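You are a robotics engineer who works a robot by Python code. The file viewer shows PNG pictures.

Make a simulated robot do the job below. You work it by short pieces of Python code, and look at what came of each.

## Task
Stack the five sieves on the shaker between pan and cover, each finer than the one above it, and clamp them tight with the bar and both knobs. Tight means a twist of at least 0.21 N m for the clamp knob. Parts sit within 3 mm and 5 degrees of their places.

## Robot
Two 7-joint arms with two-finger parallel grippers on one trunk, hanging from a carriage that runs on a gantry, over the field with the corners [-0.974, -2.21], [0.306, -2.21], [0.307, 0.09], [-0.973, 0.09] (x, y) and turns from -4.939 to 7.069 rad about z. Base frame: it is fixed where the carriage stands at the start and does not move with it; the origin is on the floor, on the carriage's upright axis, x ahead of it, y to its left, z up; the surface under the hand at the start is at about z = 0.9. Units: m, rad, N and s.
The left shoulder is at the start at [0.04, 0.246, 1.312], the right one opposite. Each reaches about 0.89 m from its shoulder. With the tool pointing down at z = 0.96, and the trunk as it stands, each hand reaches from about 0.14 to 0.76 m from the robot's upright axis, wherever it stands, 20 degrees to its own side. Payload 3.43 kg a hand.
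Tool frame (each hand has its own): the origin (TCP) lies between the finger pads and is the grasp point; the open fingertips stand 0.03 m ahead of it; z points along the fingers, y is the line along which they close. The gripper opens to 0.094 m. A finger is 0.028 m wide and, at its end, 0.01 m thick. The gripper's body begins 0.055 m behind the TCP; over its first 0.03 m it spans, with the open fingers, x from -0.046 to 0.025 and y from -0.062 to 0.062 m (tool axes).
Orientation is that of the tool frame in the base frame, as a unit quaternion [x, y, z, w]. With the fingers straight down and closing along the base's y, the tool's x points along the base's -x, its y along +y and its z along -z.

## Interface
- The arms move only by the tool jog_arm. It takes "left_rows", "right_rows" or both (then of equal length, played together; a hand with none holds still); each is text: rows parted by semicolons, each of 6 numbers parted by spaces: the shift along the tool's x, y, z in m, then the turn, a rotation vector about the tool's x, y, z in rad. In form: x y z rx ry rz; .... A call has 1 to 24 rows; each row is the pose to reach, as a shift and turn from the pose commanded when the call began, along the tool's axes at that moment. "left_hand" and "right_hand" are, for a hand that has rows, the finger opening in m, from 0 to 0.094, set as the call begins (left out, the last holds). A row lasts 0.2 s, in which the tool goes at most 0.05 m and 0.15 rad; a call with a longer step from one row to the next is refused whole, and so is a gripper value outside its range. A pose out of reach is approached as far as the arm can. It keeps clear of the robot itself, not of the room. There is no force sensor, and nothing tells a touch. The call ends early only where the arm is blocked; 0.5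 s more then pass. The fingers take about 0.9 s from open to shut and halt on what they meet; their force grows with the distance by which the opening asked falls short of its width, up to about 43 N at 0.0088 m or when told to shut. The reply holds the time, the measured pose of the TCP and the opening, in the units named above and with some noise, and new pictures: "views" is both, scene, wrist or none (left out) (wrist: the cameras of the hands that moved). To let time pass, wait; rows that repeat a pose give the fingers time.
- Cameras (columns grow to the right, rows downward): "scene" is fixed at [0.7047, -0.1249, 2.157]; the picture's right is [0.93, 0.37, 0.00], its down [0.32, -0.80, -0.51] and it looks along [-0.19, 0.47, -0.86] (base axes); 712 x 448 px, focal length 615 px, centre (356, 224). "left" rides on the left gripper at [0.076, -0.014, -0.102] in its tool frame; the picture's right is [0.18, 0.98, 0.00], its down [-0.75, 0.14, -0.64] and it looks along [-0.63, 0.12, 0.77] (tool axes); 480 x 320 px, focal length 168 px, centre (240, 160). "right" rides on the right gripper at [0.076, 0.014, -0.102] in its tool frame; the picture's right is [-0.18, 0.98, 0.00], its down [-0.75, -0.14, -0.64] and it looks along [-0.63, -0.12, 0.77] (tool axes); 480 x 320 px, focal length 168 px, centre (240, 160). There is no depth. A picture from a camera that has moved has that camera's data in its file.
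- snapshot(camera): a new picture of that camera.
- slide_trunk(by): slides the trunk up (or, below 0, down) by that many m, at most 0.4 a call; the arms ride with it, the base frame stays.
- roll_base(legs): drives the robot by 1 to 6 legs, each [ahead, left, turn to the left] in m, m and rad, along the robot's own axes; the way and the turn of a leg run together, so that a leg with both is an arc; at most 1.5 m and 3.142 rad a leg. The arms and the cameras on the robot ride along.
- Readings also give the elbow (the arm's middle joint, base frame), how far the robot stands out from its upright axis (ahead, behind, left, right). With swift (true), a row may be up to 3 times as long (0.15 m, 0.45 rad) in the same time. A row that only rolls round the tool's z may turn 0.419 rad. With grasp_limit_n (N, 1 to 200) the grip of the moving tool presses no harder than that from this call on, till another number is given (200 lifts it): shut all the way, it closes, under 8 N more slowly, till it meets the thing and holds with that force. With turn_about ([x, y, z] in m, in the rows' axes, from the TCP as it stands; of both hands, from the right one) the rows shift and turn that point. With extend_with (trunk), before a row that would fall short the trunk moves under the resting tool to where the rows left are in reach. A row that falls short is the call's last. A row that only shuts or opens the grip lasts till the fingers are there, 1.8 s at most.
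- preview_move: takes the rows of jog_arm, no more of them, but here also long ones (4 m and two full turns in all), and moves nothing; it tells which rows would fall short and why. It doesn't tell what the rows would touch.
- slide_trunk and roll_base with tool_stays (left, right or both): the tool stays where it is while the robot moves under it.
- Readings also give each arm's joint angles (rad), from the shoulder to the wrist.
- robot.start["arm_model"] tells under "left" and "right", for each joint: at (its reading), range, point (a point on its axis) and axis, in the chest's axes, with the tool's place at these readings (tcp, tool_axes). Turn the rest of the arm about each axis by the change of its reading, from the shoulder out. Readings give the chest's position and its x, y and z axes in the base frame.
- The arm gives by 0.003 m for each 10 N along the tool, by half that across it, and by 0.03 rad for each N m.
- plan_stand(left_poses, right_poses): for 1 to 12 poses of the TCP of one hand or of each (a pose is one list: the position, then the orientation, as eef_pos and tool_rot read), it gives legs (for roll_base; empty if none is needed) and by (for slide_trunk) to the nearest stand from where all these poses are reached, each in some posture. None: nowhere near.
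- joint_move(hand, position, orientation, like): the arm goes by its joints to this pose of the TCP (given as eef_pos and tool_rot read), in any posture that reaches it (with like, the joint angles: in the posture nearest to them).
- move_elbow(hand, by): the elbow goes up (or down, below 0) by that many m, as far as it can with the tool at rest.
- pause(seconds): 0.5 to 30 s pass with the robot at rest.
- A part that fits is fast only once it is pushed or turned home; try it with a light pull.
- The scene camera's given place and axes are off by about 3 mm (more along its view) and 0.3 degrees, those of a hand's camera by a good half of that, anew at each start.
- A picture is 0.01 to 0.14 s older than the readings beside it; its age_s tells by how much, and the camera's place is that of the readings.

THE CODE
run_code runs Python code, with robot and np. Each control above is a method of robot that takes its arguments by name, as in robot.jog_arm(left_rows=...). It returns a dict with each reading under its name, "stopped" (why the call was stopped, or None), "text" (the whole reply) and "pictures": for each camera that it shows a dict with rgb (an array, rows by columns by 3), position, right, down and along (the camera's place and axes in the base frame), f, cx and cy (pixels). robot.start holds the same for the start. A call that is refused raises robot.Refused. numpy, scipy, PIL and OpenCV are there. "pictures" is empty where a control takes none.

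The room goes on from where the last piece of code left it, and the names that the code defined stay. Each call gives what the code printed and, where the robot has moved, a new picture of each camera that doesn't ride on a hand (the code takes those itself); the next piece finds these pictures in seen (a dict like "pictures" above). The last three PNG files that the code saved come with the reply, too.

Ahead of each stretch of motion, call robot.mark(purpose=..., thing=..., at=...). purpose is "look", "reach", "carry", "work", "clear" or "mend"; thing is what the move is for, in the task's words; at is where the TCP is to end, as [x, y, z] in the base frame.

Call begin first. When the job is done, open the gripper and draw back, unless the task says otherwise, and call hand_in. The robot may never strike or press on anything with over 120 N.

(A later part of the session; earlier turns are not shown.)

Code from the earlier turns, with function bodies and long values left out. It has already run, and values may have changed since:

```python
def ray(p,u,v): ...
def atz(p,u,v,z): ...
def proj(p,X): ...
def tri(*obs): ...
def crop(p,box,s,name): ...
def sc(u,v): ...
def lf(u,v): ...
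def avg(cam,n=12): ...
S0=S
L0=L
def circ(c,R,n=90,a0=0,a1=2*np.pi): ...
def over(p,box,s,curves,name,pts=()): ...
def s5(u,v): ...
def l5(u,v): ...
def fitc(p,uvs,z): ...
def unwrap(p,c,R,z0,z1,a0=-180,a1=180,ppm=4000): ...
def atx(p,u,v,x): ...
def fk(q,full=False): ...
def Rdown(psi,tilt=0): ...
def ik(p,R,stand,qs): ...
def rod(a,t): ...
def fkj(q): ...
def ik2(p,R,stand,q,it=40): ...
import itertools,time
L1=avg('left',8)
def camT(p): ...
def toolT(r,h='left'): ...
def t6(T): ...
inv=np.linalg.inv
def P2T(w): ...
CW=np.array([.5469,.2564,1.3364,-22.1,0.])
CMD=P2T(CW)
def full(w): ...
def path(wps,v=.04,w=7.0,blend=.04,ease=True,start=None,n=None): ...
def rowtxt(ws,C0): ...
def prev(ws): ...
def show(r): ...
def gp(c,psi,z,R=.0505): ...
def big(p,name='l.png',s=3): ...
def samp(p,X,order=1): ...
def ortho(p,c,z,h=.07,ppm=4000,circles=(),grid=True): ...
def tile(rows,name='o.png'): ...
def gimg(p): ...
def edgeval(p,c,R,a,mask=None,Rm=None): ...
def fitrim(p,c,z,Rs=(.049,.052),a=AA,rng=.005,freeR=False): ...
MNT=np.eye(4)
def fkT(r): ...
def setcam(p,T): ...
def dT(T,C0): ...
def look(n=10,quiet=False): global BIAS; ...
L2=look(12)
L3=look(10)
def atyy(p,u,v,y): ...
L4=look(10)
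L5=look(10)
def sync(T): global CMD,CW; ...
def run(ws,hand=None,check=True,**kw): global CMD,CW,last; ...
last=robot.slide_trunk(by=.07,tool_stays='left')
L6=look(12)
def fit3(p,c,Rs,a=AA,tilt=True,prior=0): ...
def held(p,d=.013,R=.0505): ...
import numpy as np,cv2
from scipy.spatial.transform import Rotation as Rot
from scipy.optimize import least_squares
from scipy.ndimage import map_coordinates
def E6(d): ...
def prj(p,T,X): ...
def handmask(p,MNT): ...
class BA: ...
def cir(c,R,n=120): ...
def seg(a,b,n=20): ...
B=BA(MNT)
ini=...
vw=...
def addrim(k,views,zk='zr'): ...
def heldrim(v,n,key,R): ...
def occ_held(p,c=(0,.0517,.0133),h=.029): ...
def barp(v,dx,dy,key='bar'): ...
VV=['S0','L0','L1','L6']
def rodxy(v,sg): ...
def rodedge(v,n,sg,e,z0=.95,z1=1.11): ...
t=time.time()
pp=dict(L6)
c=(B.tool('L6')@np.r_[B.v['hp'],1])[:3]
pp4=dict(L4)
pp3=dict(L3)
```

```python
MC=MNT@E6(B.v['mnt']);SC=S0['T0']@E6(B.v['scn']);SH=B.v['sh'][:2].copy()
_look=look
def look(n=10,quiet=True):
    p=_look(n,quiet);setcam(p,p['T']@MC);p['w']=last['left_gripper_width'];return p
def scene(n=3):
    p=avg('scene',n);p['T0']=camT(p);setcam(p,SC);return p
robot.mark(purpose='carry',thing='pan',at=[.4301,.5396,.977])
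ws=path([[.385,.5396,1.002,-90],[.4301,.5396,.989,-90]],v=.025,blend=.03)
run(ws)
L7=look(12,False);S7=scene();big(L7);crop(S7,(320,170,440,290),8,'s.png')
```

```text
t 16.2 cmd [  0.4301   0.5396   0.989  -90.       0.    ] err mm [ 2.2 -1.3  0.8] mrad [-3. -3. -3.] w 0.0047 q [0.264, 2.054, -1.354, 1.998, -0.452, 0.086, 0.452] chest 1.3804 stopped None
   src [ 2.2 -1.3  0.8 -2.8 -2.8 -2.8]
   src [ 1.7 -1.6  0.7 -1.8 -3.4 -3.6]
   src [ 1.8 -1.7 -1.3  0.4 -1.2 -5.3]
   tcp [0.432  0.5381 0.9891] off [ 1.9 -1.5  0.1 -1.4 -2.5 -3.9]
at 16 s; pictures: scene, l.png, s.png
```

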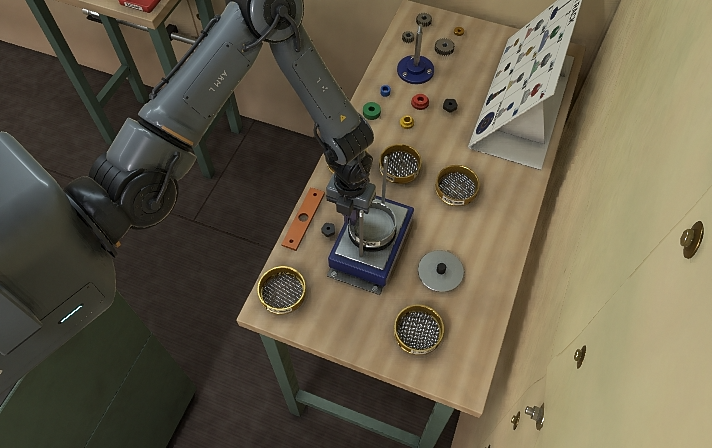

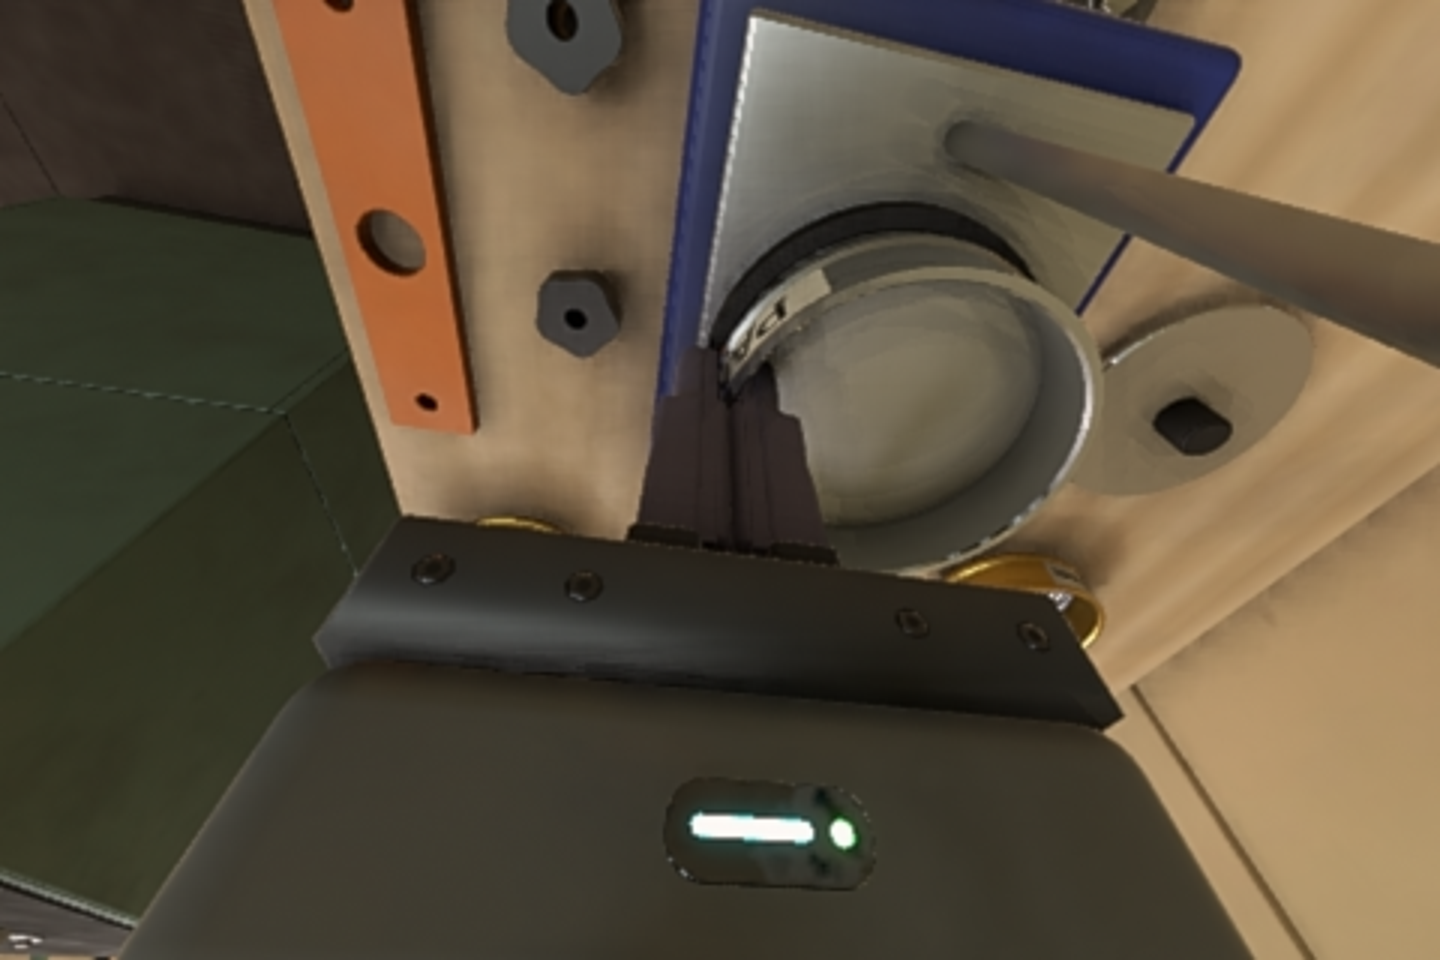

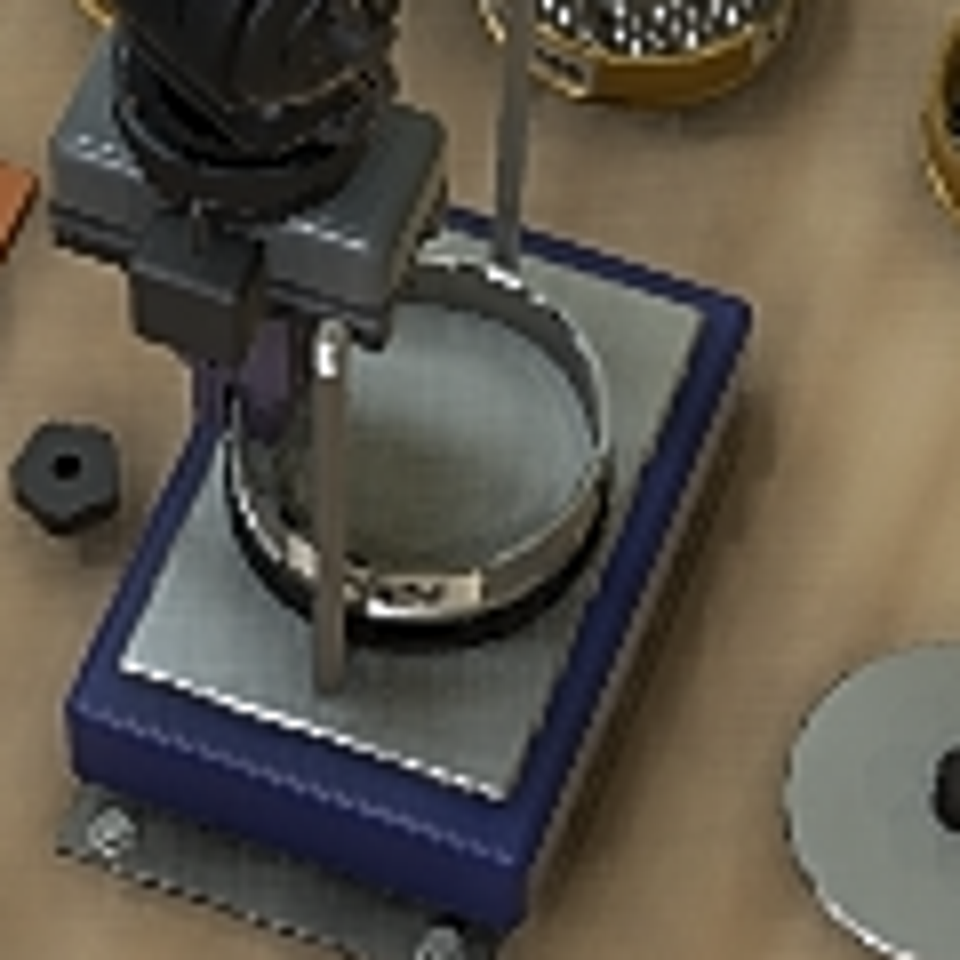

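```python
def static(n,bar=True,ring=True,cov=True,rods=(1,),rz=(.95,1.11)):
    if bar:
        for sg in(-1,1): B.add([n],lambda v,n,sg=sg:cir(barp(v,0,sg*v['barD'][0]),v['barD'][1],24),'bh')
        B.add([n],lambda v,n:cir(barp(v,0,0),v['barD'][2],40),'bh')
        for sg in(-1,1): B.add([n],lambda v,n,sg=sg:seg(barp(v,sg*v['barD'][3],-.08),barp(v,sg*v['barD'][3],.08)),'be')
    if ring: B.add([n],lambda v,n:cir([*v['sh'][:2],v['shD'][0]],v['shD'][3]),'ring',side=1)
    if cov: B.add([n],lambda v,n:cir(v['cov'][:3],v['cov'][3]),'cov',side=-1)
    for sg in rods:
        for e in(-1,1): B.add([n],lambda v,n,e=e,sg=sg:rodedge(v,n,sg,e,*rz),'rod',w=.7)
B.view('L7',L7);occ_held(L7);L7['free']=('hp',);static('L7')
B.add(['L7'],lambda v,n:heldrim(v,n,'hp',v['R'][0]),'hp');B.add(['L7'],lambda v,n:heldrim(v,n,'hp',v['R'][1]),'hp',side=-1)
B.match(1.5,['L7']);B.solve(['vL7'],['L7']);B.match(1.,['L7']);B.solve()
for k in('mnt','vL7','hp','sh','shD','zr','bar'):print(k,B.v[k],(B.sd[k]*1e3).round(1))
print('pan',B.tool('L7')@np.r_[B.v['hp'],1])
B.draw('L7',(90,0,480,230),4,'l.png')
```

```text
mnt [-0.0014 -0.0005 -0.0006  0.0016  0.0009  0.0032] [0.5 0.9 1.  1.1 1.1 1.3]
vL7 [-0.0001 -0.0004 -0.0002 -0.     -0.      0.0003] [0.3 0.3 0.3 0.9 0.9 0.9]
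hp [0.0004 0.0503 0.0123] [0.5 0.3 1.3]
sh [ 0.4806  0.5402 -0.0001] [0.5 0.4 4.6]
shD [0.9368 0.9439 0.0491 0.0548 0.07   0.0039] [1.3 1.3 0.2 0.2 0.2 0.1]
zr [0.908] [1.2]
bar [0.3056 0.5399 0.887  0.0034] [0.5 0.6 1.4 2.7]
pan [0.482  0.5382 0.9771 1.    ]
at 16 s; pictures: l.png
```

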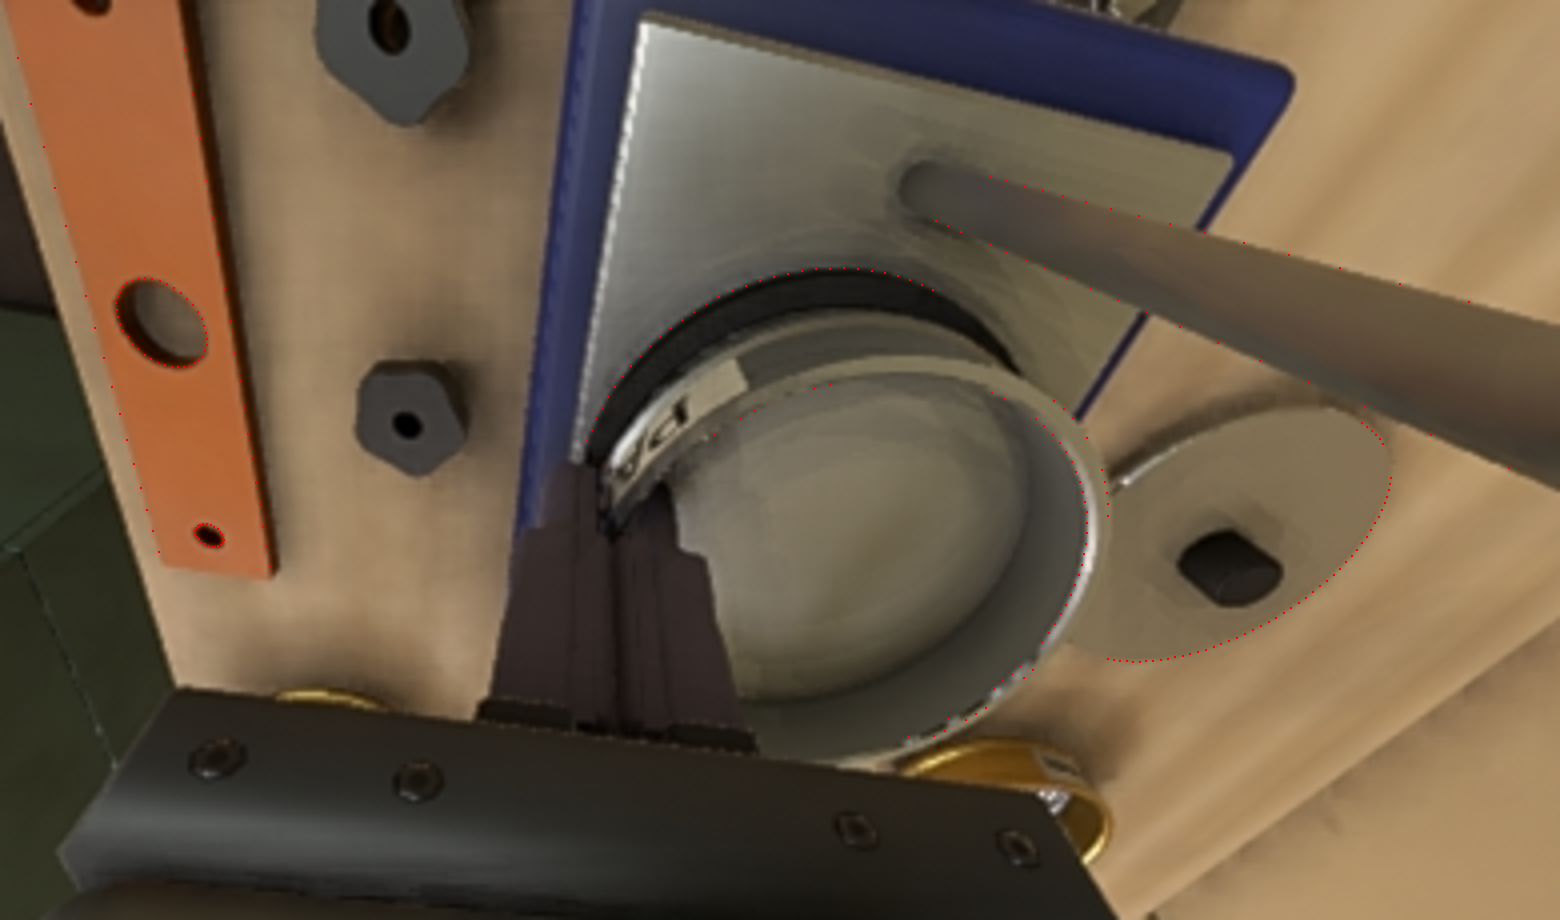

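```python
MC=MNT@E6(B.v['mnt']);SC=S0['T0']@E6(B.v['scn']);SH=B.v['sh'][:2].copy()
def locate(p,n,key='hp',draw=None,**kw):
    B.F=[f for f in B.F if f['view']!=n]
    B.view(n,p);p['free']=(key,)
    if key: occ_held(p)
    static(n,**kw)
    for rg in(1.5,1.): B.match(rg,[n]);B.solve(['v'+n],[n])
    T=B.tool(n);setcam(p,B.cam(n));p['Tf']=T
    print('   located',T[:3,3],'off',dT(T,CMD).round(1),'adj',(B.v['v'+n]*1e3).round(1))
    if key:
        c=(T@np.r_[B.v[key],1])[:3];print('   held',c,'to seat mm',((SH-c[:2])*1e3).round(1));return c
run(path([CW+[-.0011,.0013,-.004,0,0]],n=2))
L8=look(10);c=locate(L8,'L8')
```

```text
t 17.0 cmd [  0.429    0.5409   0.985  -90.       0.    ] err mm [ 1.1 -0.8 -1.4] mrad [ 0. -3. -3.] w 0.0047 q [0.26, 2.044, -1.365, 1.988, -0.442, 0.082, 0.447] chest 1.3804 stopped None
   tcp [0.4297 0.5405 0.9844] off [ 0.7 -0.4 -0.6 -0.  -2.4 -3.8]
   located [0.4301 0.5406 0.9847] off [ 1.1 -0.3 -0.3 -0.2 -2.6 -4.1] adj [ 0.2  0.4 -0.3 -0.2 -0.2  0.3]
   held [0.4804 0.5409 0.9725] to seat mm [ 0.2 -0.6]
at 17 s; pictures: scene
```

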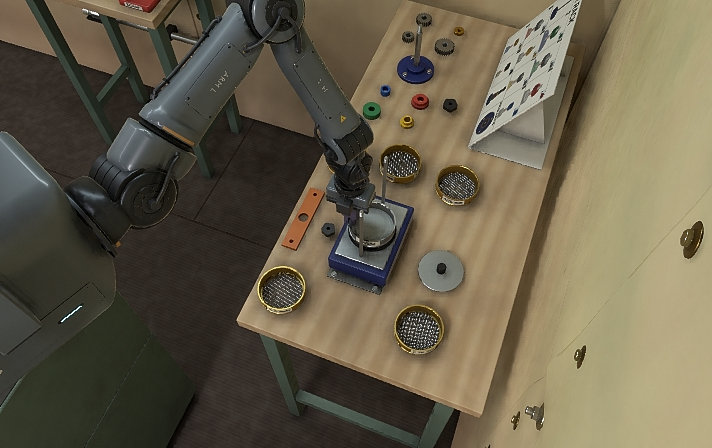

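```python
run(path([CW+[0,-.0006,-.0085,0,0]],n=3))
L9=look(10);c=locate(L9,'L9')
def heldfit(p,Rs=(.049,.0526),d=.0123):
    x,s=fit3(p,(p.get('Tf',p['T'])@[0,.0503,d,1])[:3],Rs);print('   rim',x,round(s,2),'in tool',(inv(p.get('Tf',p['T']))@np.r_[x[:3],1])[:3]);return x
heldfit(L8);heldfit(L9)
crop(L9,(200,30,400,210),6,'l.png')
```

```text
t 17.8 cmd [  0.429    0.5403   0.9765 -90.       0.    ] err mm [ 0.9 -0.9  3.1] mrad [-3. -3. -6.] w 0.005 q [0.258, 2.03, -1.368, 1.981, -0.436, 0.075, 0.445] chest 1.3807 stopped None
   tcp [0.4301 0.5395 0.9798] off [ 1.1 -0.8  3.3 -1.9 -2.6 -4.9]
   located [0.4302 0.5397 0.9797] off [ 1.2 -0.6  3.2 -1.7 -2.9 -4.9] adj [ 0.2  0.1  0.  -0.3  0.2  0. ]
   held [0.4806 0.5399 0.9676] to seat mm [0.  0.3]
   rim [ 0.4803  0.5411  0.9722  0.2578 -0.3365] 7.06 in tool [0.0006 0.0502 0.0127]
   rim [ 0.4802  0.54    0.9676  0.6407 -0.6096] 7.19 in tool [0.0005 0.05   0.0123]
at 18 s; pictures: scene, l.png
```

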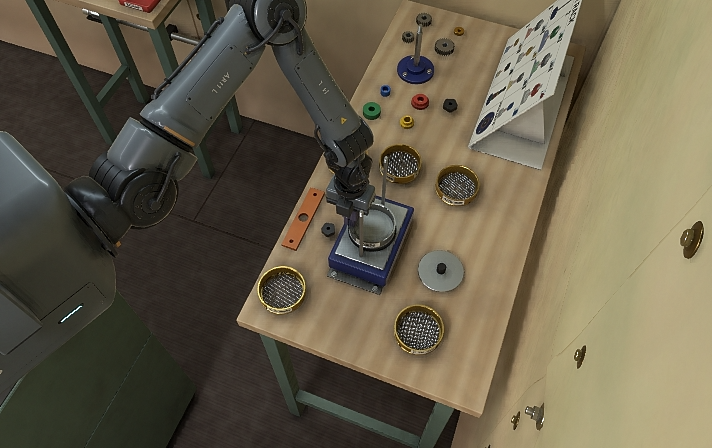

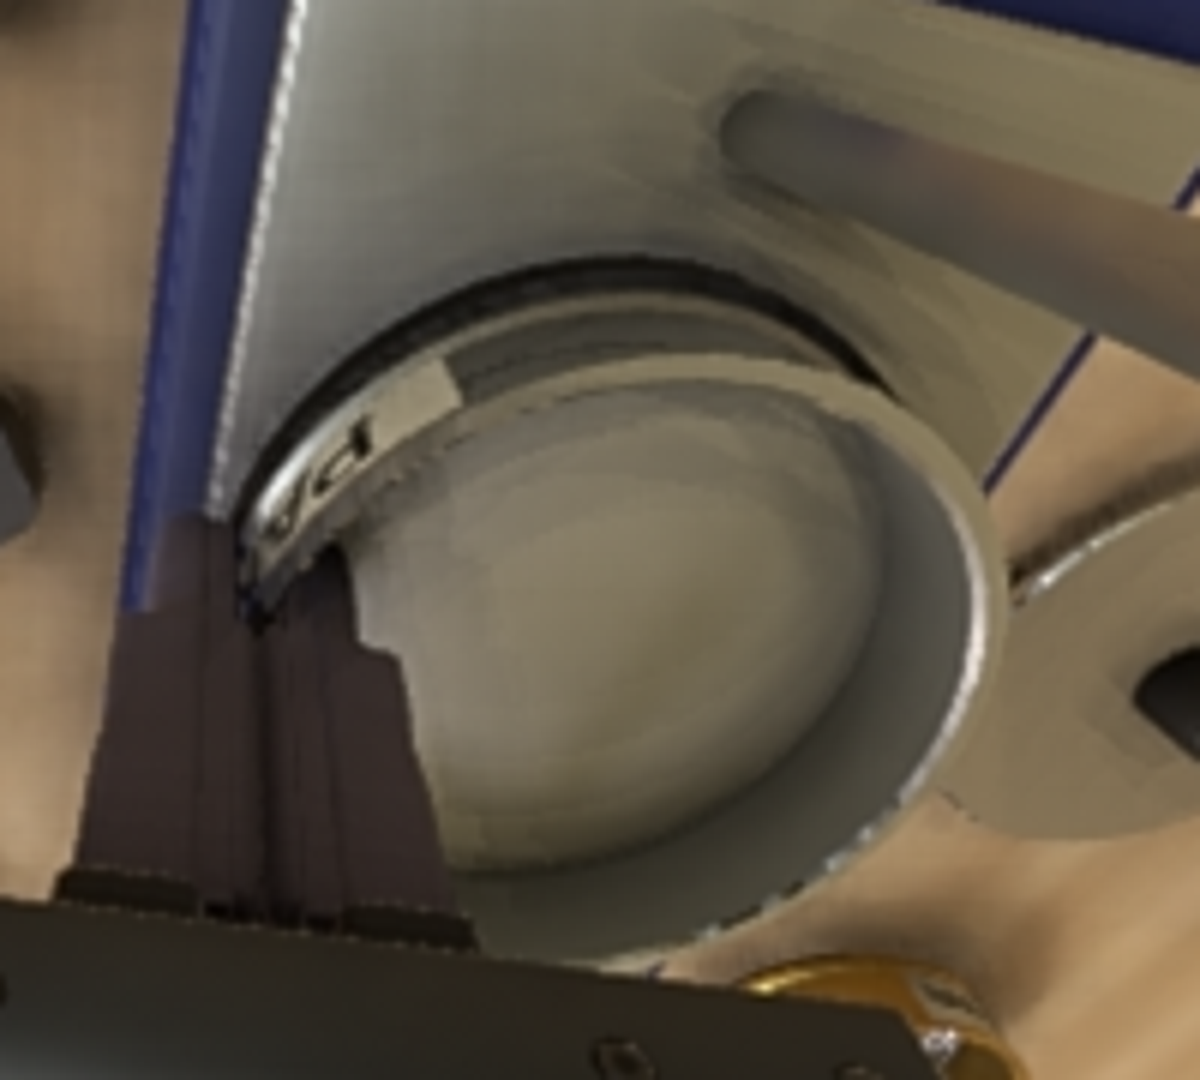

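```python
def vline(x,y,z0,z1,r=.004): return np.vstack([cir([x,y,z],r,6)[0] for z in np.arange(z0,z1+1e-6,.005)])
def boxpts(x0,x1,y0,y1,z): 
    X,Y=np.meshgrid(np.linspace(x0,x1,12),np.linspace(y0,y1,18));return np.c_[X.ravel(),Y.ravel(),np.full(X.size,z)]
OBS=dict(rodA=vline(SH[0],SH[1]-.07,.94,1.122),rodB=vline(SH[0],SH[1]+.07,.94,1.122),shaker=boxpts(.412,.548,.44,.64,.937),
 cov=np.vstack([cir(B.v['cov'][:3],.052,30)[0],vline(*B.v['cov'][:2],.89,.912,.009)]),kA=vline(.374,.527,.885,.9,.018),kB=vline(.372,.613,.885,.9,.018),stack=cir([*SH,.968],.053,60)[0])
for k in('s1','s2','s3','s4','s5'): OBS[k]=cir([*B.v[k],.908],.053,60)[0]
# picture card and gear post, from the first stills
Sx=dict(S0);setcam(Sx,SC);Lx=dict(L0);setcam(Lx,B.cam('L0'))
card=[tri((Sx,470,147),(Lx,347,153.5))[0],tri((Sx,544,103),(Lx,332,232))[0]];print(card,atz(Sx,543,169,.88))
def clear(ws,w=.022,held=None,skip=(),start=None):
    BX=dict(tip=([-.014,-w/2-.011,.008],[.014,w/2+.011,.031]),fing=([-.014,-w/2-.019,-.055],[.014,w/2+.019,.01]),body=([-.03,-.066,-.125],[.03,.066,-.055]),box=([-.05,-.022,-.11],[-.025,.022,-.06]),cam=([.025,-.045,-.145],[.105,.02,-.08]),wrist=([-.05,-.05,-.24],[.05,.05,-.125]))
    W=np.vstack([CW if start is None else full(start),[full(x) for x in ws]]);W=np.vstack([a+(b-a)*t for a,b in zip(W[:-1],W[1:]) for t in(.25,.5,.75,1)])
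    out={}
    for x in W:
        Ti=inv(P2T(x))
        for k,X in OBS.items():
            if k in skip: continue
            Y=X@Ti[:3,:3].T+Ti[:3,3];ds={b:np.linalg.norm(np.maximum(0,np.maximum(np.array(lo)-Y,Y-hi)),axis=1).min() for b,(lo,hi) in BX.items()}
            if held is not None:
                cx,cy,R,z0,z1=held;ds['held']=np.hypot(np.maximum(0,np.hypot(Y[:,0]-cx,Y[:,1]-cy)-R),np.maximum(0,np.maximum(z0-Y[:,2],Y[:,2]-z1))).min()
            b=min(ds,key=ds.get)
            if k not in out or ds[b]<out[k][0]: out[k]=(ds[b],b,x[:3].round(3))
    print('   clear:',{k:(int(v[0]*1e3),v[1]) for k,v in out.items() if v[0]<.03});return out
g=gp(B.v['s4'],-100,.948,.0503)
ws=path([CW+[0,0,.04,0,0],[.38,.555,1.02,-90],[.38,.70,1.01,-96],g+[0,0,.02,0,0],g],v=.04,blend=[.015,.03,.05,.015]);print(ws,prev(ws));_=clear(ws)
```

```text
[array([0.6177, 0.8952, 0.8837]), array([0.7525, 0.7959, 1.177 ])] [0.8092 0.897  0.88  ]
[[   0.429     0.5403    0.9928  -90.        0.    ]
 [   0.4156    0.5443    1.0174  -90.        0.    ]
 [   0.3856    0.5616    1.019   -90.3429    0.    ]
 [   0.38      0.5964    1.0171  -91.7114    0.    ]
 [   0.38      0.632     1.0147  -93.1875    0.    ]
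 [   0.3807    0.6676    1.0116  -94.674     0.    ]
 [   0.3863    0.7021    1.0042  -96.2116    0.    ]
 [   0.3977    0.7335    0.9916  -97.7398    0.    ]
 [   0.4125    0.7621    0.9762  -99.2224    0.    ]
 [   0.42      0.7763    0.9598  -99.9614    0.    ]
 [   0.4204    0.777     0.948  -100.        0.    ]] every row is in reach
   clear: {'rodA': (16, 'wrist'), 'rodB': (16, 'wrist'), 'shaker': (12, 'tip'), 'stack': (0, 'tip'), 's3': (14, 'tip'), 's4': (8, 'tip')}
at 18 s; pictures: scene
```

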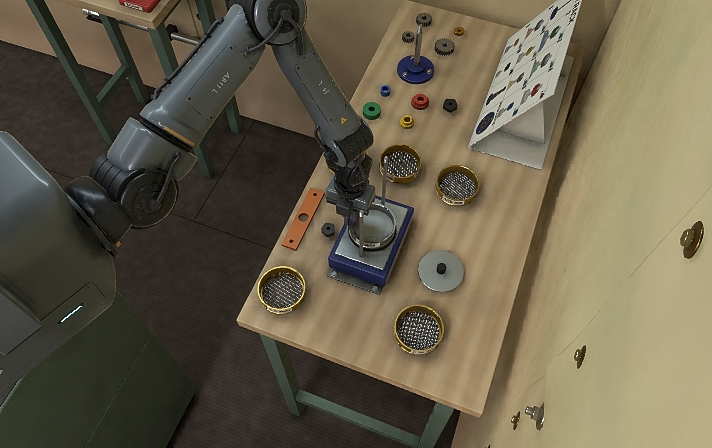

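```python
def release(w=.022,dz=.002):
    x=CW+[0,0,dz,0,0];run([x,x],hand=w,check=False)
    if last['left_gripper_width']<w-.004: run([x],hand=w)
def liftrows(dz=(.014,.036)): return [CW+[0,0,d,0,0] for d in dz]
robot.mark(purpose='clear',thing='pan',at=[.429,.540,1.015])
release()
lr=liftrows()
ws=lr+list(path([[.38,.555,1.025,-90],[.38,.70,1.01,-96],g+[0,0,.02,0,0],g],v=.04,blend=[.03,.05,.015],start=lr[-1]))
_=clear(ws,skip=('stack',))
robot.mark(purpose='reach',thing='sieve',at=[float(g[0]),float(g[1]),.92])
run(ws)
L10=look(16);S10=scene();big(L10)
az=dict(s3=71,s4=122,s5=155)
tile([unwrap(L10,B.v[k],.0524,.878,.912,a-50,a+50,9000) for k,a in az.items()],'u.png')
```

```text
t 18.7 cmd [  0.429    0.5403   0.9785 -90.       0.    ] err mm [1.  0.  0.4] mrad [-3. -3. -6.] w 0.022 q [0.258, 2.028, -1.37, 1.979, -0.435, 0.073, 0.445] chest 1.3804 stopped None
   clear: {'rodA': (16, 'wrist'), 'rodB': (16, 'wrist'), 'shaker': (13, 'tip'), 's3': (14, 'tip'), 's4': (8, 'tip')}
t 21.6 cmd [   0.4204    0.777     0.948  -100.        0.    ] err mm [ 3.3 -0.2 -0.8] mrad [-4.  2. -4.] w 0.022 q [0.248, 1.737, -1.703, 1.08, -0.147, 0.654, 0.096] chest 1.3805 stopped None
   tcp [0.4231 0.7766 0.9476] off [ 2.7 -0.4 -0.4 -5.   2.1 -4.6]
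at 22 s; pictures: scene, l.png, u.png
```

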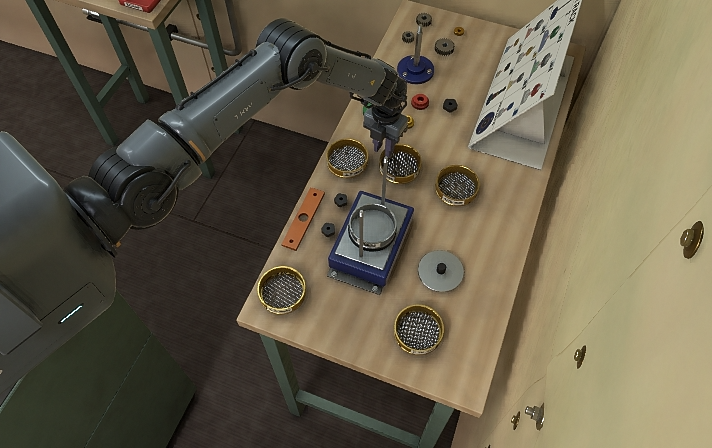

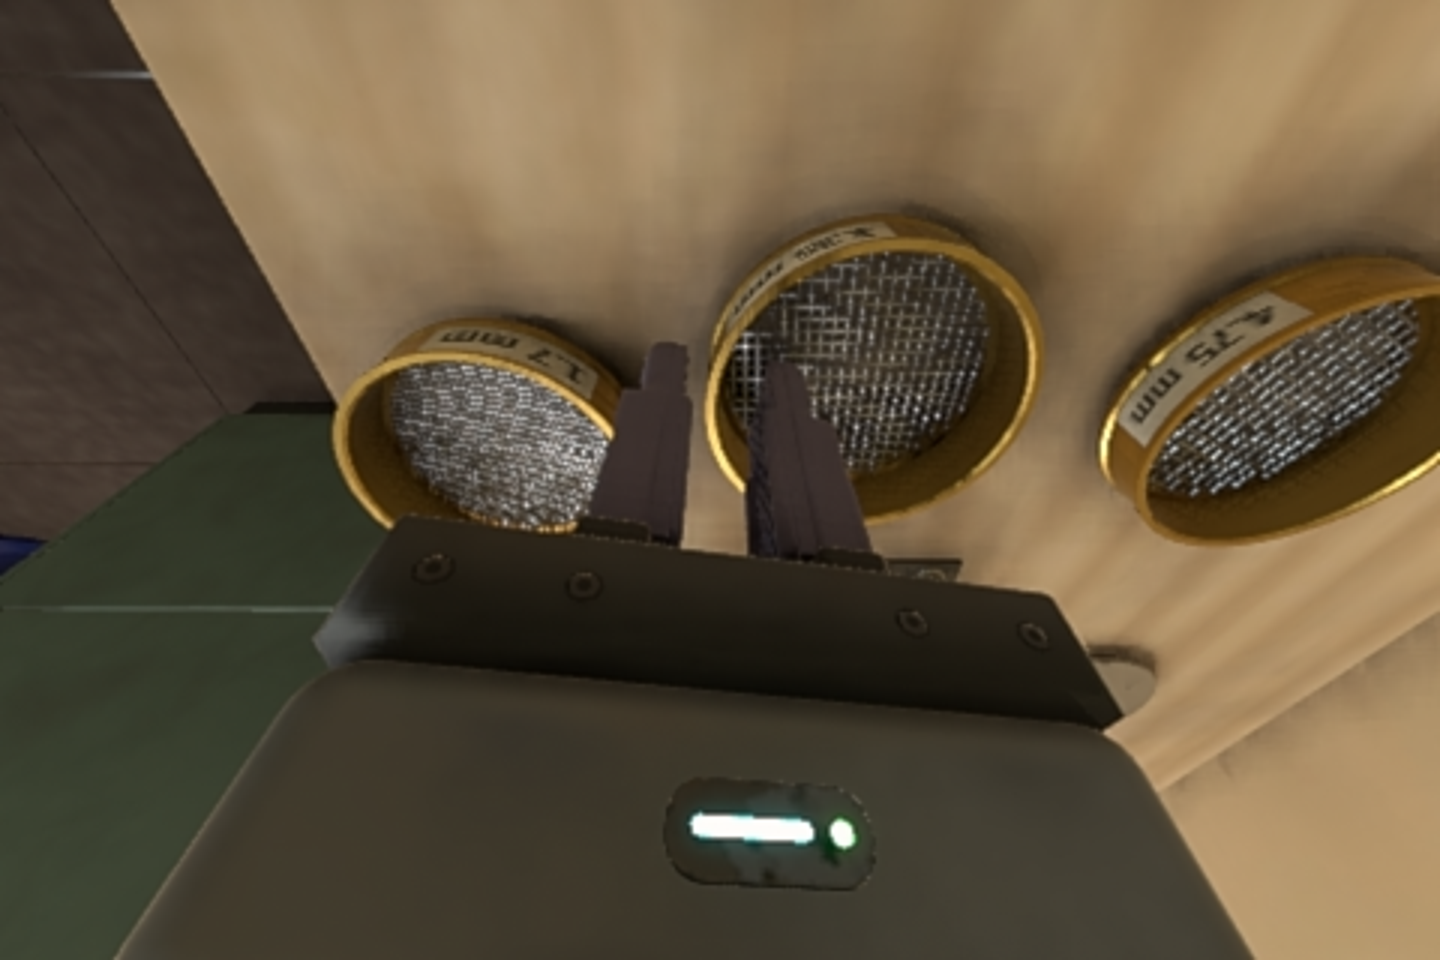

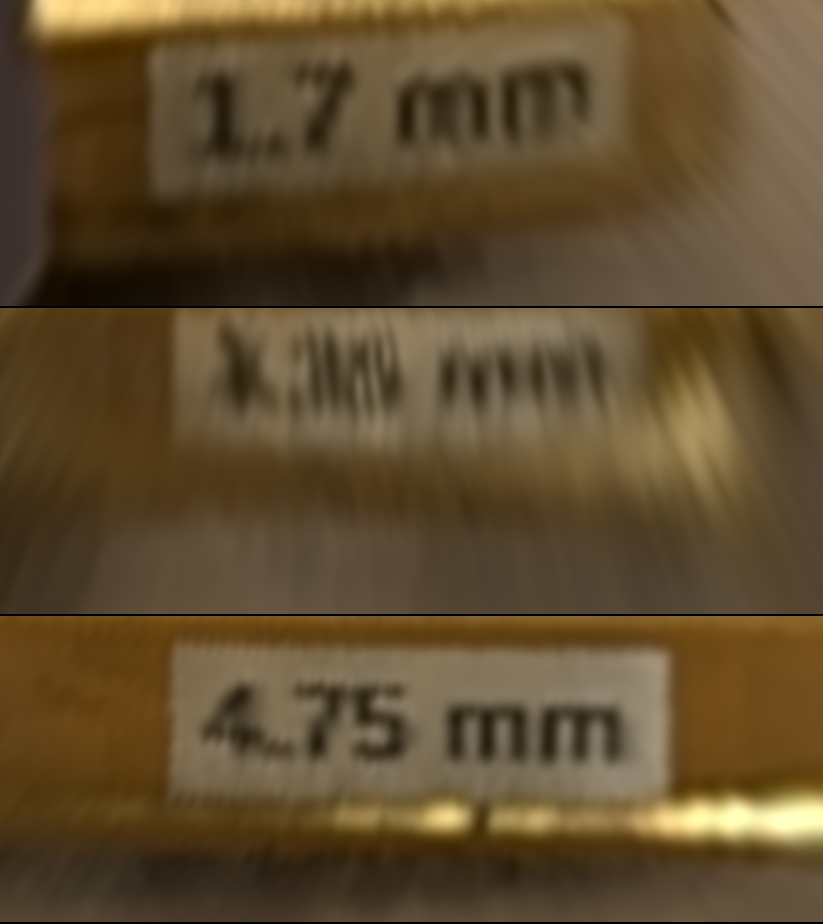

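```python
def regauge(rv,about,shift=(0,0,0)):
    global CMD,CW
    G=np.eye(4);G[:3,:3]=Rot.from_rotvec(rv).as_matrix();G[:3,3]=np.array(about)-G[:3,:3]@about+shift
    sync(G@CMD)
regauge([0,0,-.0044],[.414,.338,.985]);print(CW)
B.view('L10',L10)
for k in('s3','s4','s5'):
    x,s=fitrim(L10,B.v[k],.908,Rs=(.049,.0526));print(k,x,B.v[k])
    addrim(k,['L10'])
for k in('s3','s4','s5'): B.v[k]=fitrim(L10,B.v[k],.908,Rs=(.049,.0526))[0]
B.match(1.,['L10']);B.solve();B.match(1.);B.solve()
for k in('mnt','vL10','hp','sh','shD','zr','s3','s4','s5','s2','s1'):print(k,B.v[k],(B.sd[k]*1e3).round(1))
MC=MNT@E6(B.v['mnt']);SC=S0['T0']@E6(B.v['scn']);SH=B.v['sh'][:2].copy();setcam(L10,B.cam('L10'))
tile([[ortho(L10,B.v[k],.886,.03,8000) for k in('s3','s4','s5')],[ortho(S10,SH,z,.08,3000,[.049,.0526]) for z in(.968,)]+[unwrap(L10,B.v['s4'],.0524,.862,.912,94,152,9600)[:480]]])
```

```text
[   0.4223    0.777     0.948  -100.2521    0.    ]
s3 [0.3392 0.7342] [0.3395 0.7361]
s4 [0.4705 0.7669] [0.4699 0.7683]
s5 [0.6253 0.7545] [0.6221 0.7577]
mnt [-0.0015 -0.0005 -0.0006  0.002   0.0006  0.0036] [0.5 0.9 1.  1.  1.  1.1]
vL10 [ 0.0001 -0.0002  0.0007  0.0003  0.0003 -0.    ] [0.3 0.3 0.3 0.8 1.  1. ]
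hp [0.0004 0.0503 0.0124] [0.5 0.3 1.3]
sh [ 0.4805  0.5401 -0.0003] [0.4 0.4 4.5]
shD [0.9367 0.9438 0.0491 0.0549 0.07   0.0039] [1.2 1.3 0.2 0.2 0.2 0. ]
zr [0.9084] [1.2]
s3 [0.3398 0.7354] [0.6 0.6]
s4 [0.4699 0.7675] [0.5 0.5]
s5 [0.623 0.756] [0.6 0.6]
s2 [0.6527 0.3678] [0.5 0.4]
s1 [0.3406 0.3448] [0.5 0.5]
at 22 s; pictures: o.png
```

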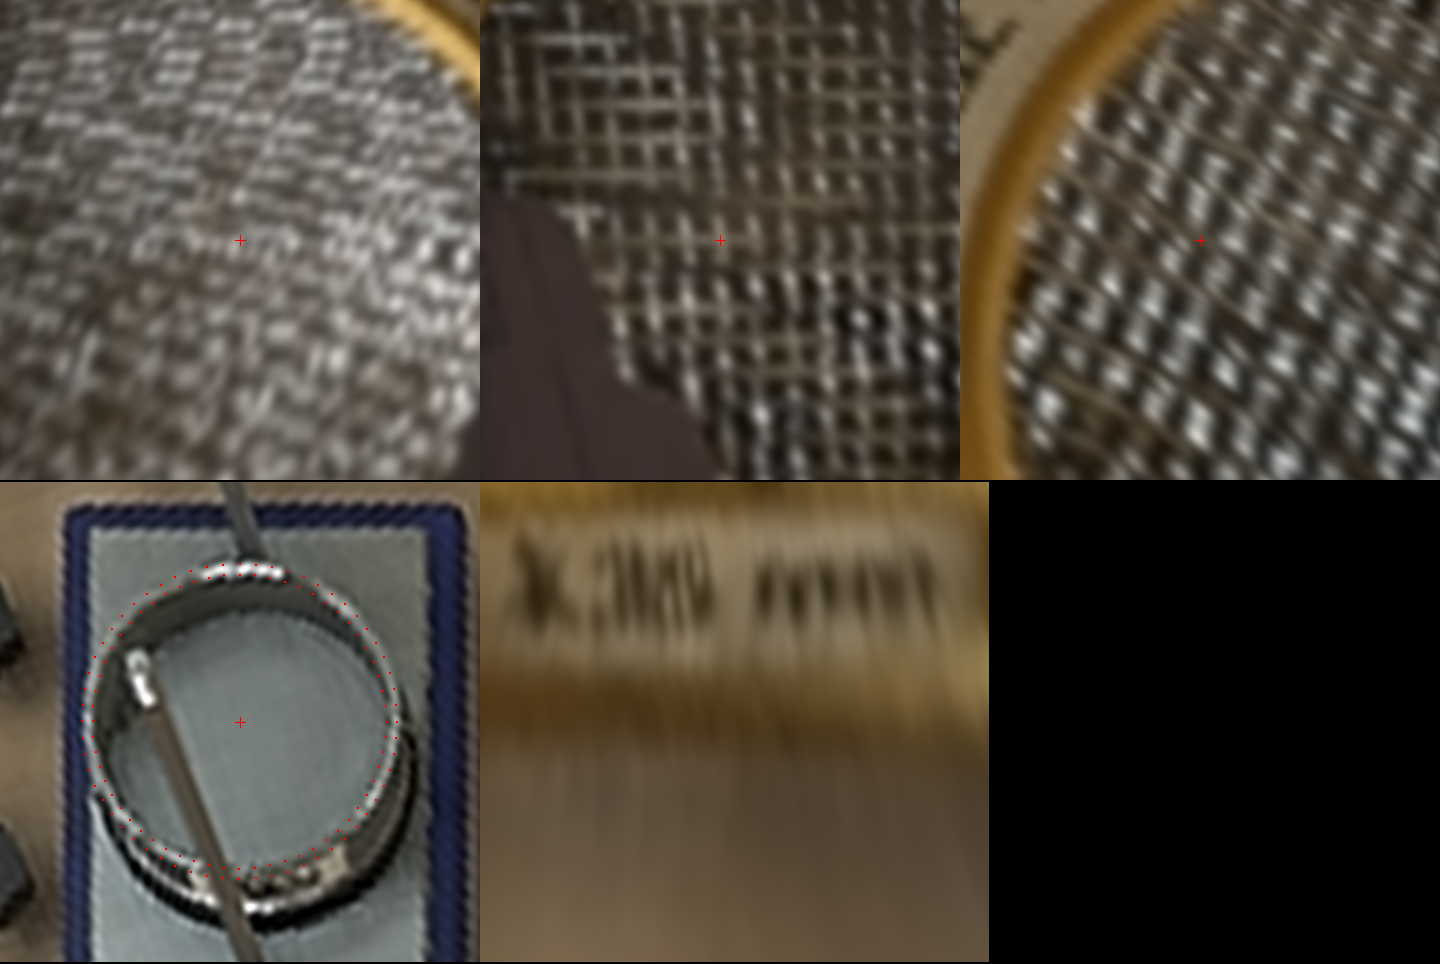

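```python
g=gp(B.v['s3'],-97,.920,.0503)
ws=path([g+[0,0,.034,0,0],g],v=.03,blend=.015);_=clear(ws,skip=('s3',));print(ws)
robot.mark(purpose='reach',thing='1.7 mm sieve',at=[float(x) for x in g[:3]])
run(ws)
L11=look(8);x,s=fitrim(L11,B.v['s3'],.908,Rs=(.049,.0526));print(x,inv(L11['T'])@np.r_[x,.908,1])
crop(L11,(180,30,400,210),5,'l.png')
```

```text
clear: {'s4': (9, 'tip')}
[[  0.4109   0.774    0.9485 -99.9724   0.    ]
 [  0.3881   0.7678   0.9495 -99.4129   0.    ]
 [  0.3631   0.7611   0.9507 -98.7975   0.    ]
 [  0.338    0.7544   0.9518 -98.182    0.    ]
 [  0.3129   0.7477   0.953  -97.5666   0.    ]
 [  0.2909   0.7418   0.9459 -97.0253   0.    ]
 [  0.2899   0.7415   0.9287 -97.       0.    ]
 [  0.2899   0.7415   0.92   -97.       0.    ]]
t 24.2 cmd [  0.2899   0.7415   0.92   -97.       0.    ] err mm [ 0.  -2.  -2.1] mrad [ 3. -0.  1.] w 0.022 q [0.321, 1.798, -2.136, 1.384, 0.251, 0.394, 0.239] chest 1.3804 stopped None
   tcp [0.2896 0.7405 0.9191] off [-0.3 -1.  -0.9  3.2  0.4  0.2]
[0.3405 0.7345] [0.0003 0.0513 0.011  1.    ]
at 24 s; pictures: scene, l.png
```

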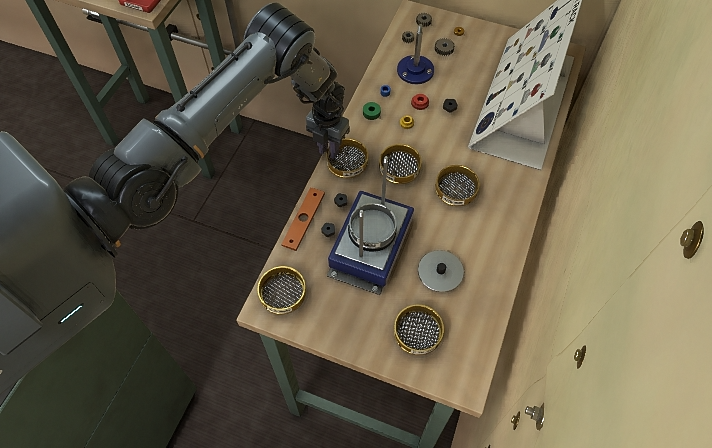

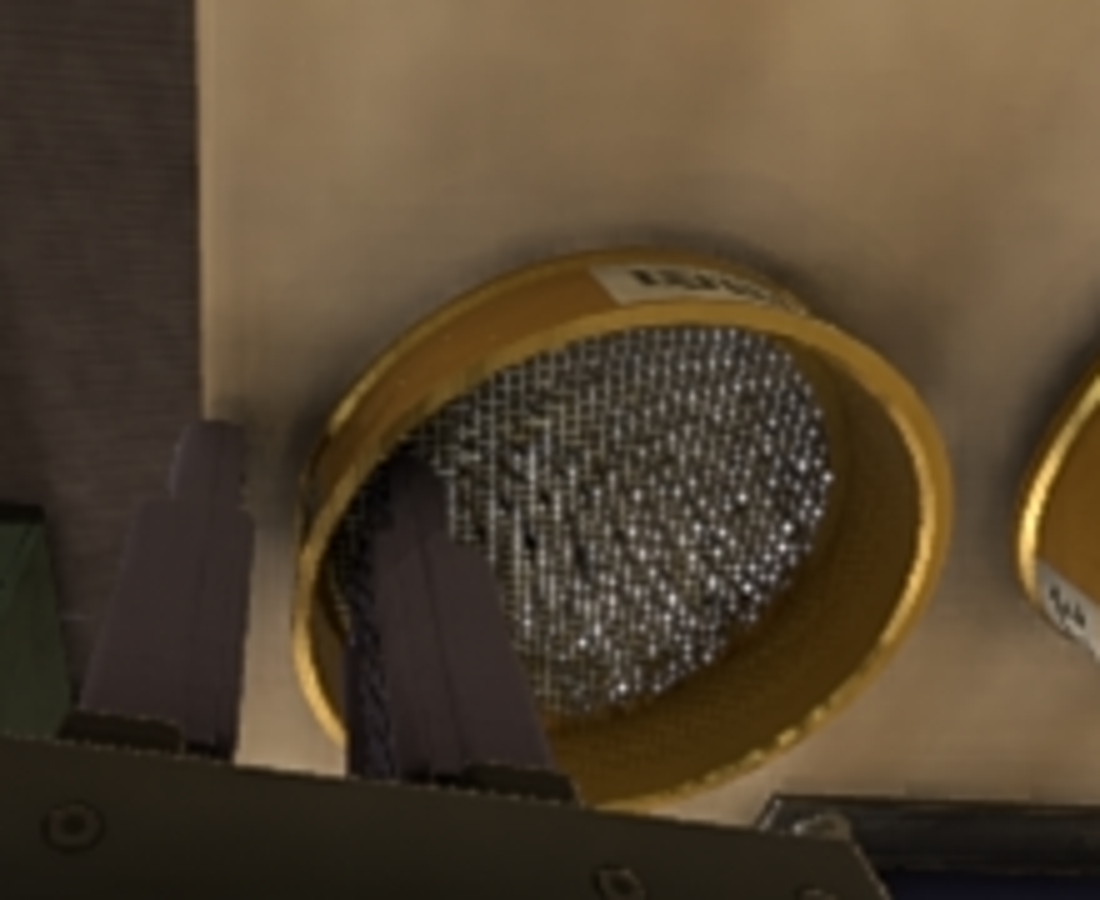

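```python
HS=(0,.0503,.054,.011,.042)
def pinch():
    run([CW],hand=.002)
    if last['left_gripper_width']>.007: run([CW])
    assert .0035<last['left_gripper_width']<.007
pinch()
L12=look(8);heldfit(L12)
del OBS['s3']
seat=np.array([SH[0]-.0503,SH[1]-.0004,1.0033,-90,0])
ws=path([CW+[0,0,.07,0,0],[.33,.60,1.025,-92],[.36,seat[1],1.025,-90],seat+[0,0,.021,0,0],seat+[0,0,.009,0,0]],v=.035,blend=[.04,.04,.03,.012])
print(ws);o=clear(ws,held=HS)
assert min(v[0] for k,v in o.items() if k!='stack')>.008
robot.mark(purpose='carry',thing='1.7 mm sieve',at=[float(x) for x in seat[:3]])
run(ws)
L13=look(10);c=locate(L13,'L13');x=heldfit(L13);big(L13)
```

```text
t 25.0 cmd [  0.2899   0.7415   0.92   -97.       0.    ] err mm [-0.1 -1.9 -2. ] mrad [ 3. -0.  1.] w 0.0045 q [0.321, 1.798, -2.136, 1.384, 0.251, 0.394, 0.237] chest 1.3804 stopped None
   tcp [0.2895 0.7405 0.9191] off [-0.3 -1.  -0.9  3.2  0.3 -0.6]
   rim [ 0.3409  0.7335  0.905  -1.8565 -1.4767] 7.52 in tool [-0.0007  0.0518  0.0141]
[[  0.2899   0.7415   0.9353 -97.       0.    ]
 [  0.2904   0.7397   0.9657 -96.9362   0.    ]
 [  0.2956   0.7212   0.9922 -96.2823   0.    ]
 [  0.3043   0.6905   1.0026 -95.1998   0.    ]
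 [  0.3132   0.659    1.0104 -94.0868   0.    ]
 [  0.3223   0.6276   1.018  -92.9753   0.    ]
 [  0.3333   0.5962   1.0234 -91.8891   0.    ]
 [  0.3471   0.5656   1.025  -90.8605   0.    ]
 [  0.371    0.543    1.0249 -90.1105   0.    ]
 [  0.4043   0.5397   1.0246 -90.       0.    ]
 [  0.4263   0.5397   1.0223 -90.       0.    ]
 [  0.4302   0.5397   1.0123 -90.       0.    ]]
   clear: {'rodA': (12, 'held'), 'rodB': (13, 'held'), 'shaker': (28, 'held'), 'stack': (2, 'held'), 's4': (27, 'held')}
t 27.8 cmd [  0.4302   0.5397   1.0123 -90.       0.    ] err mm [-0.7 -0.6  1.6] mrad [ 1.  1. -3.] w 0.0044 q [0.148, 2.136, -1.29, 2.039, -0.389, 0.129, 0.492] chest 1.3822 stopped None
   tcp [0.429  0.5392 1.0129] off [-1.1 -0.5  0.6  2.3  2.6 -2.3]
   located [0.4288 0.5391 1.0134] off [-1.4 -0.6  1.1  1.3  3.1 -1.7] adj [-0.1 -0.2 -0.5  0.5 -1.  -0.7]
   held [0.4791 0.5394 1.0009] to seat mm [1.4 0.7]
   rim [ 0.4793  0.5387  1.0004  0.3333 -0.8968] 7.22 in tool [-0.0004  0.0505  0.0128]
at 28 s; pictures: scene, l.png
```

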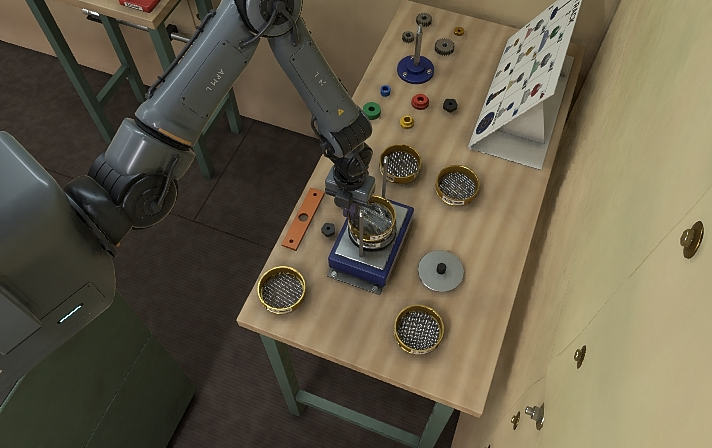

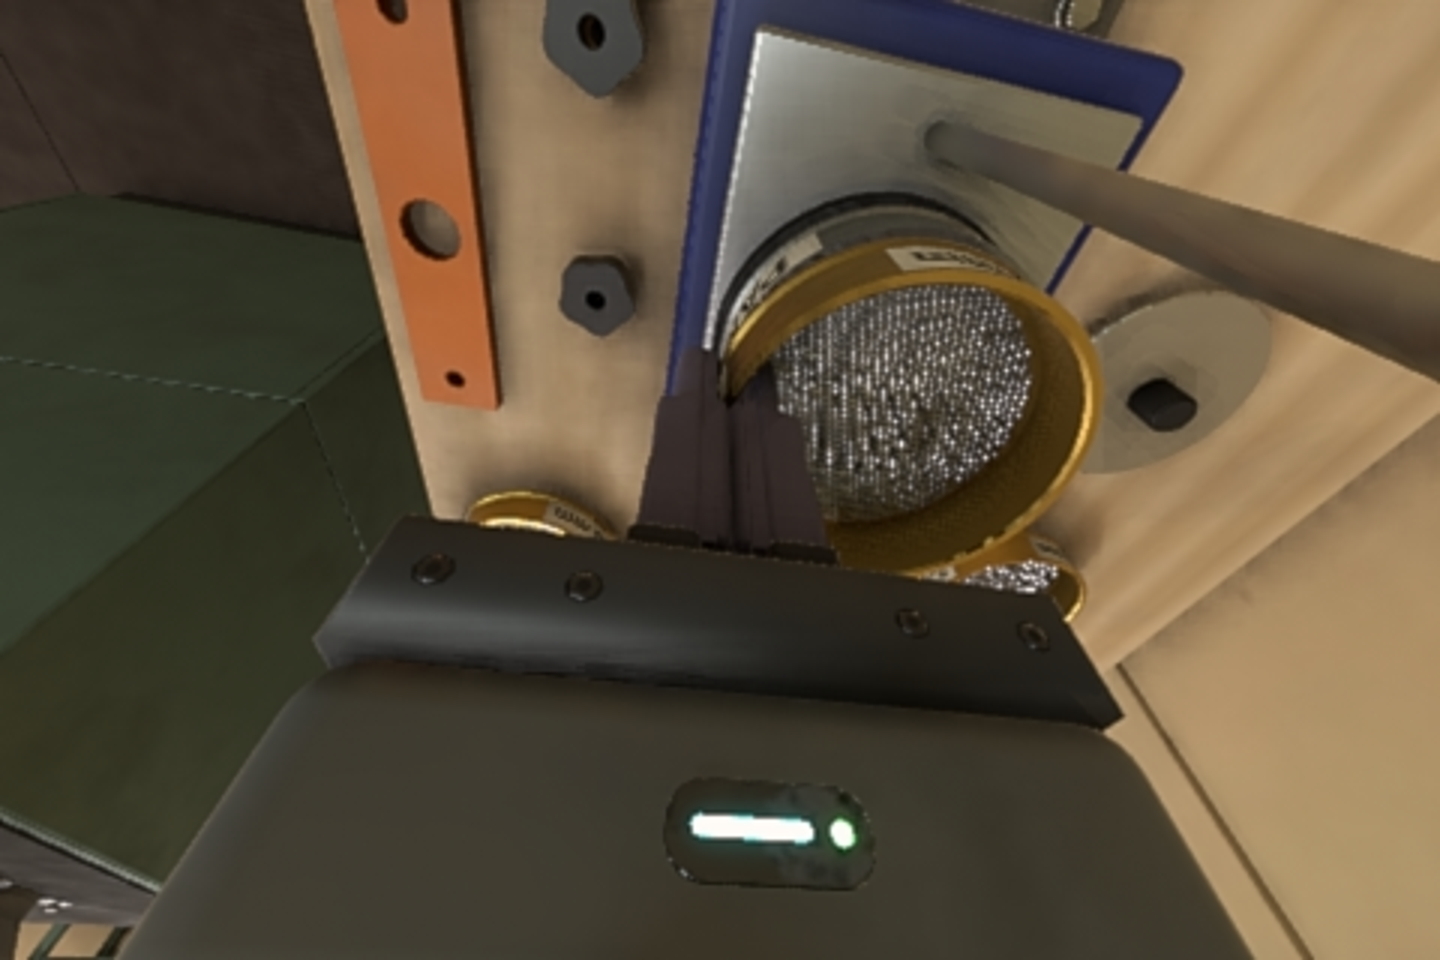

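```python
a=CW+[.0007,.001,-.003,0,0]
run([a,a+[0,0,-.0035,0,0],a+[0,0,-.0075,0,0]])
L14=look(10);c=locate(L14,'L14');x=heldfit(L14)
crop(L14,(200,30,400,210),6,'l.png')
```

```text
t 28.6 cmd [  0.4309   0.5407   1.0018 -90.       0.    ] err mm [0.5 0.7 3.3] mrad [ 3.  0. -3.] w 0.0045 q [0.147, 2.112, -1.299, 2.021, -0.38, 0.119, 0.487] chest 1.3825 stopped None
   tcp [0.4305 0.5414 1.0051] off [-0.4  0.7  3.3  1.8 -0.1 -2.1]
   located [0.4296 0.5413 1.0055] off [-1.3  0.6  3.7  1.4  0.5 -1.9] adj [-0.  -0.9 -0.4  0.6 -0.3 -0.2]
   held [0.4799 0.5417 0.9931] to seat mm [ 0.6 -1.6]
   rim [ 0.4801  0.5409  0.9927  0.3766 -1.1219] 7.13 in tool [-0.0004  0.0505  0.0128]
at 29 s; pictures: scene, l.png
```

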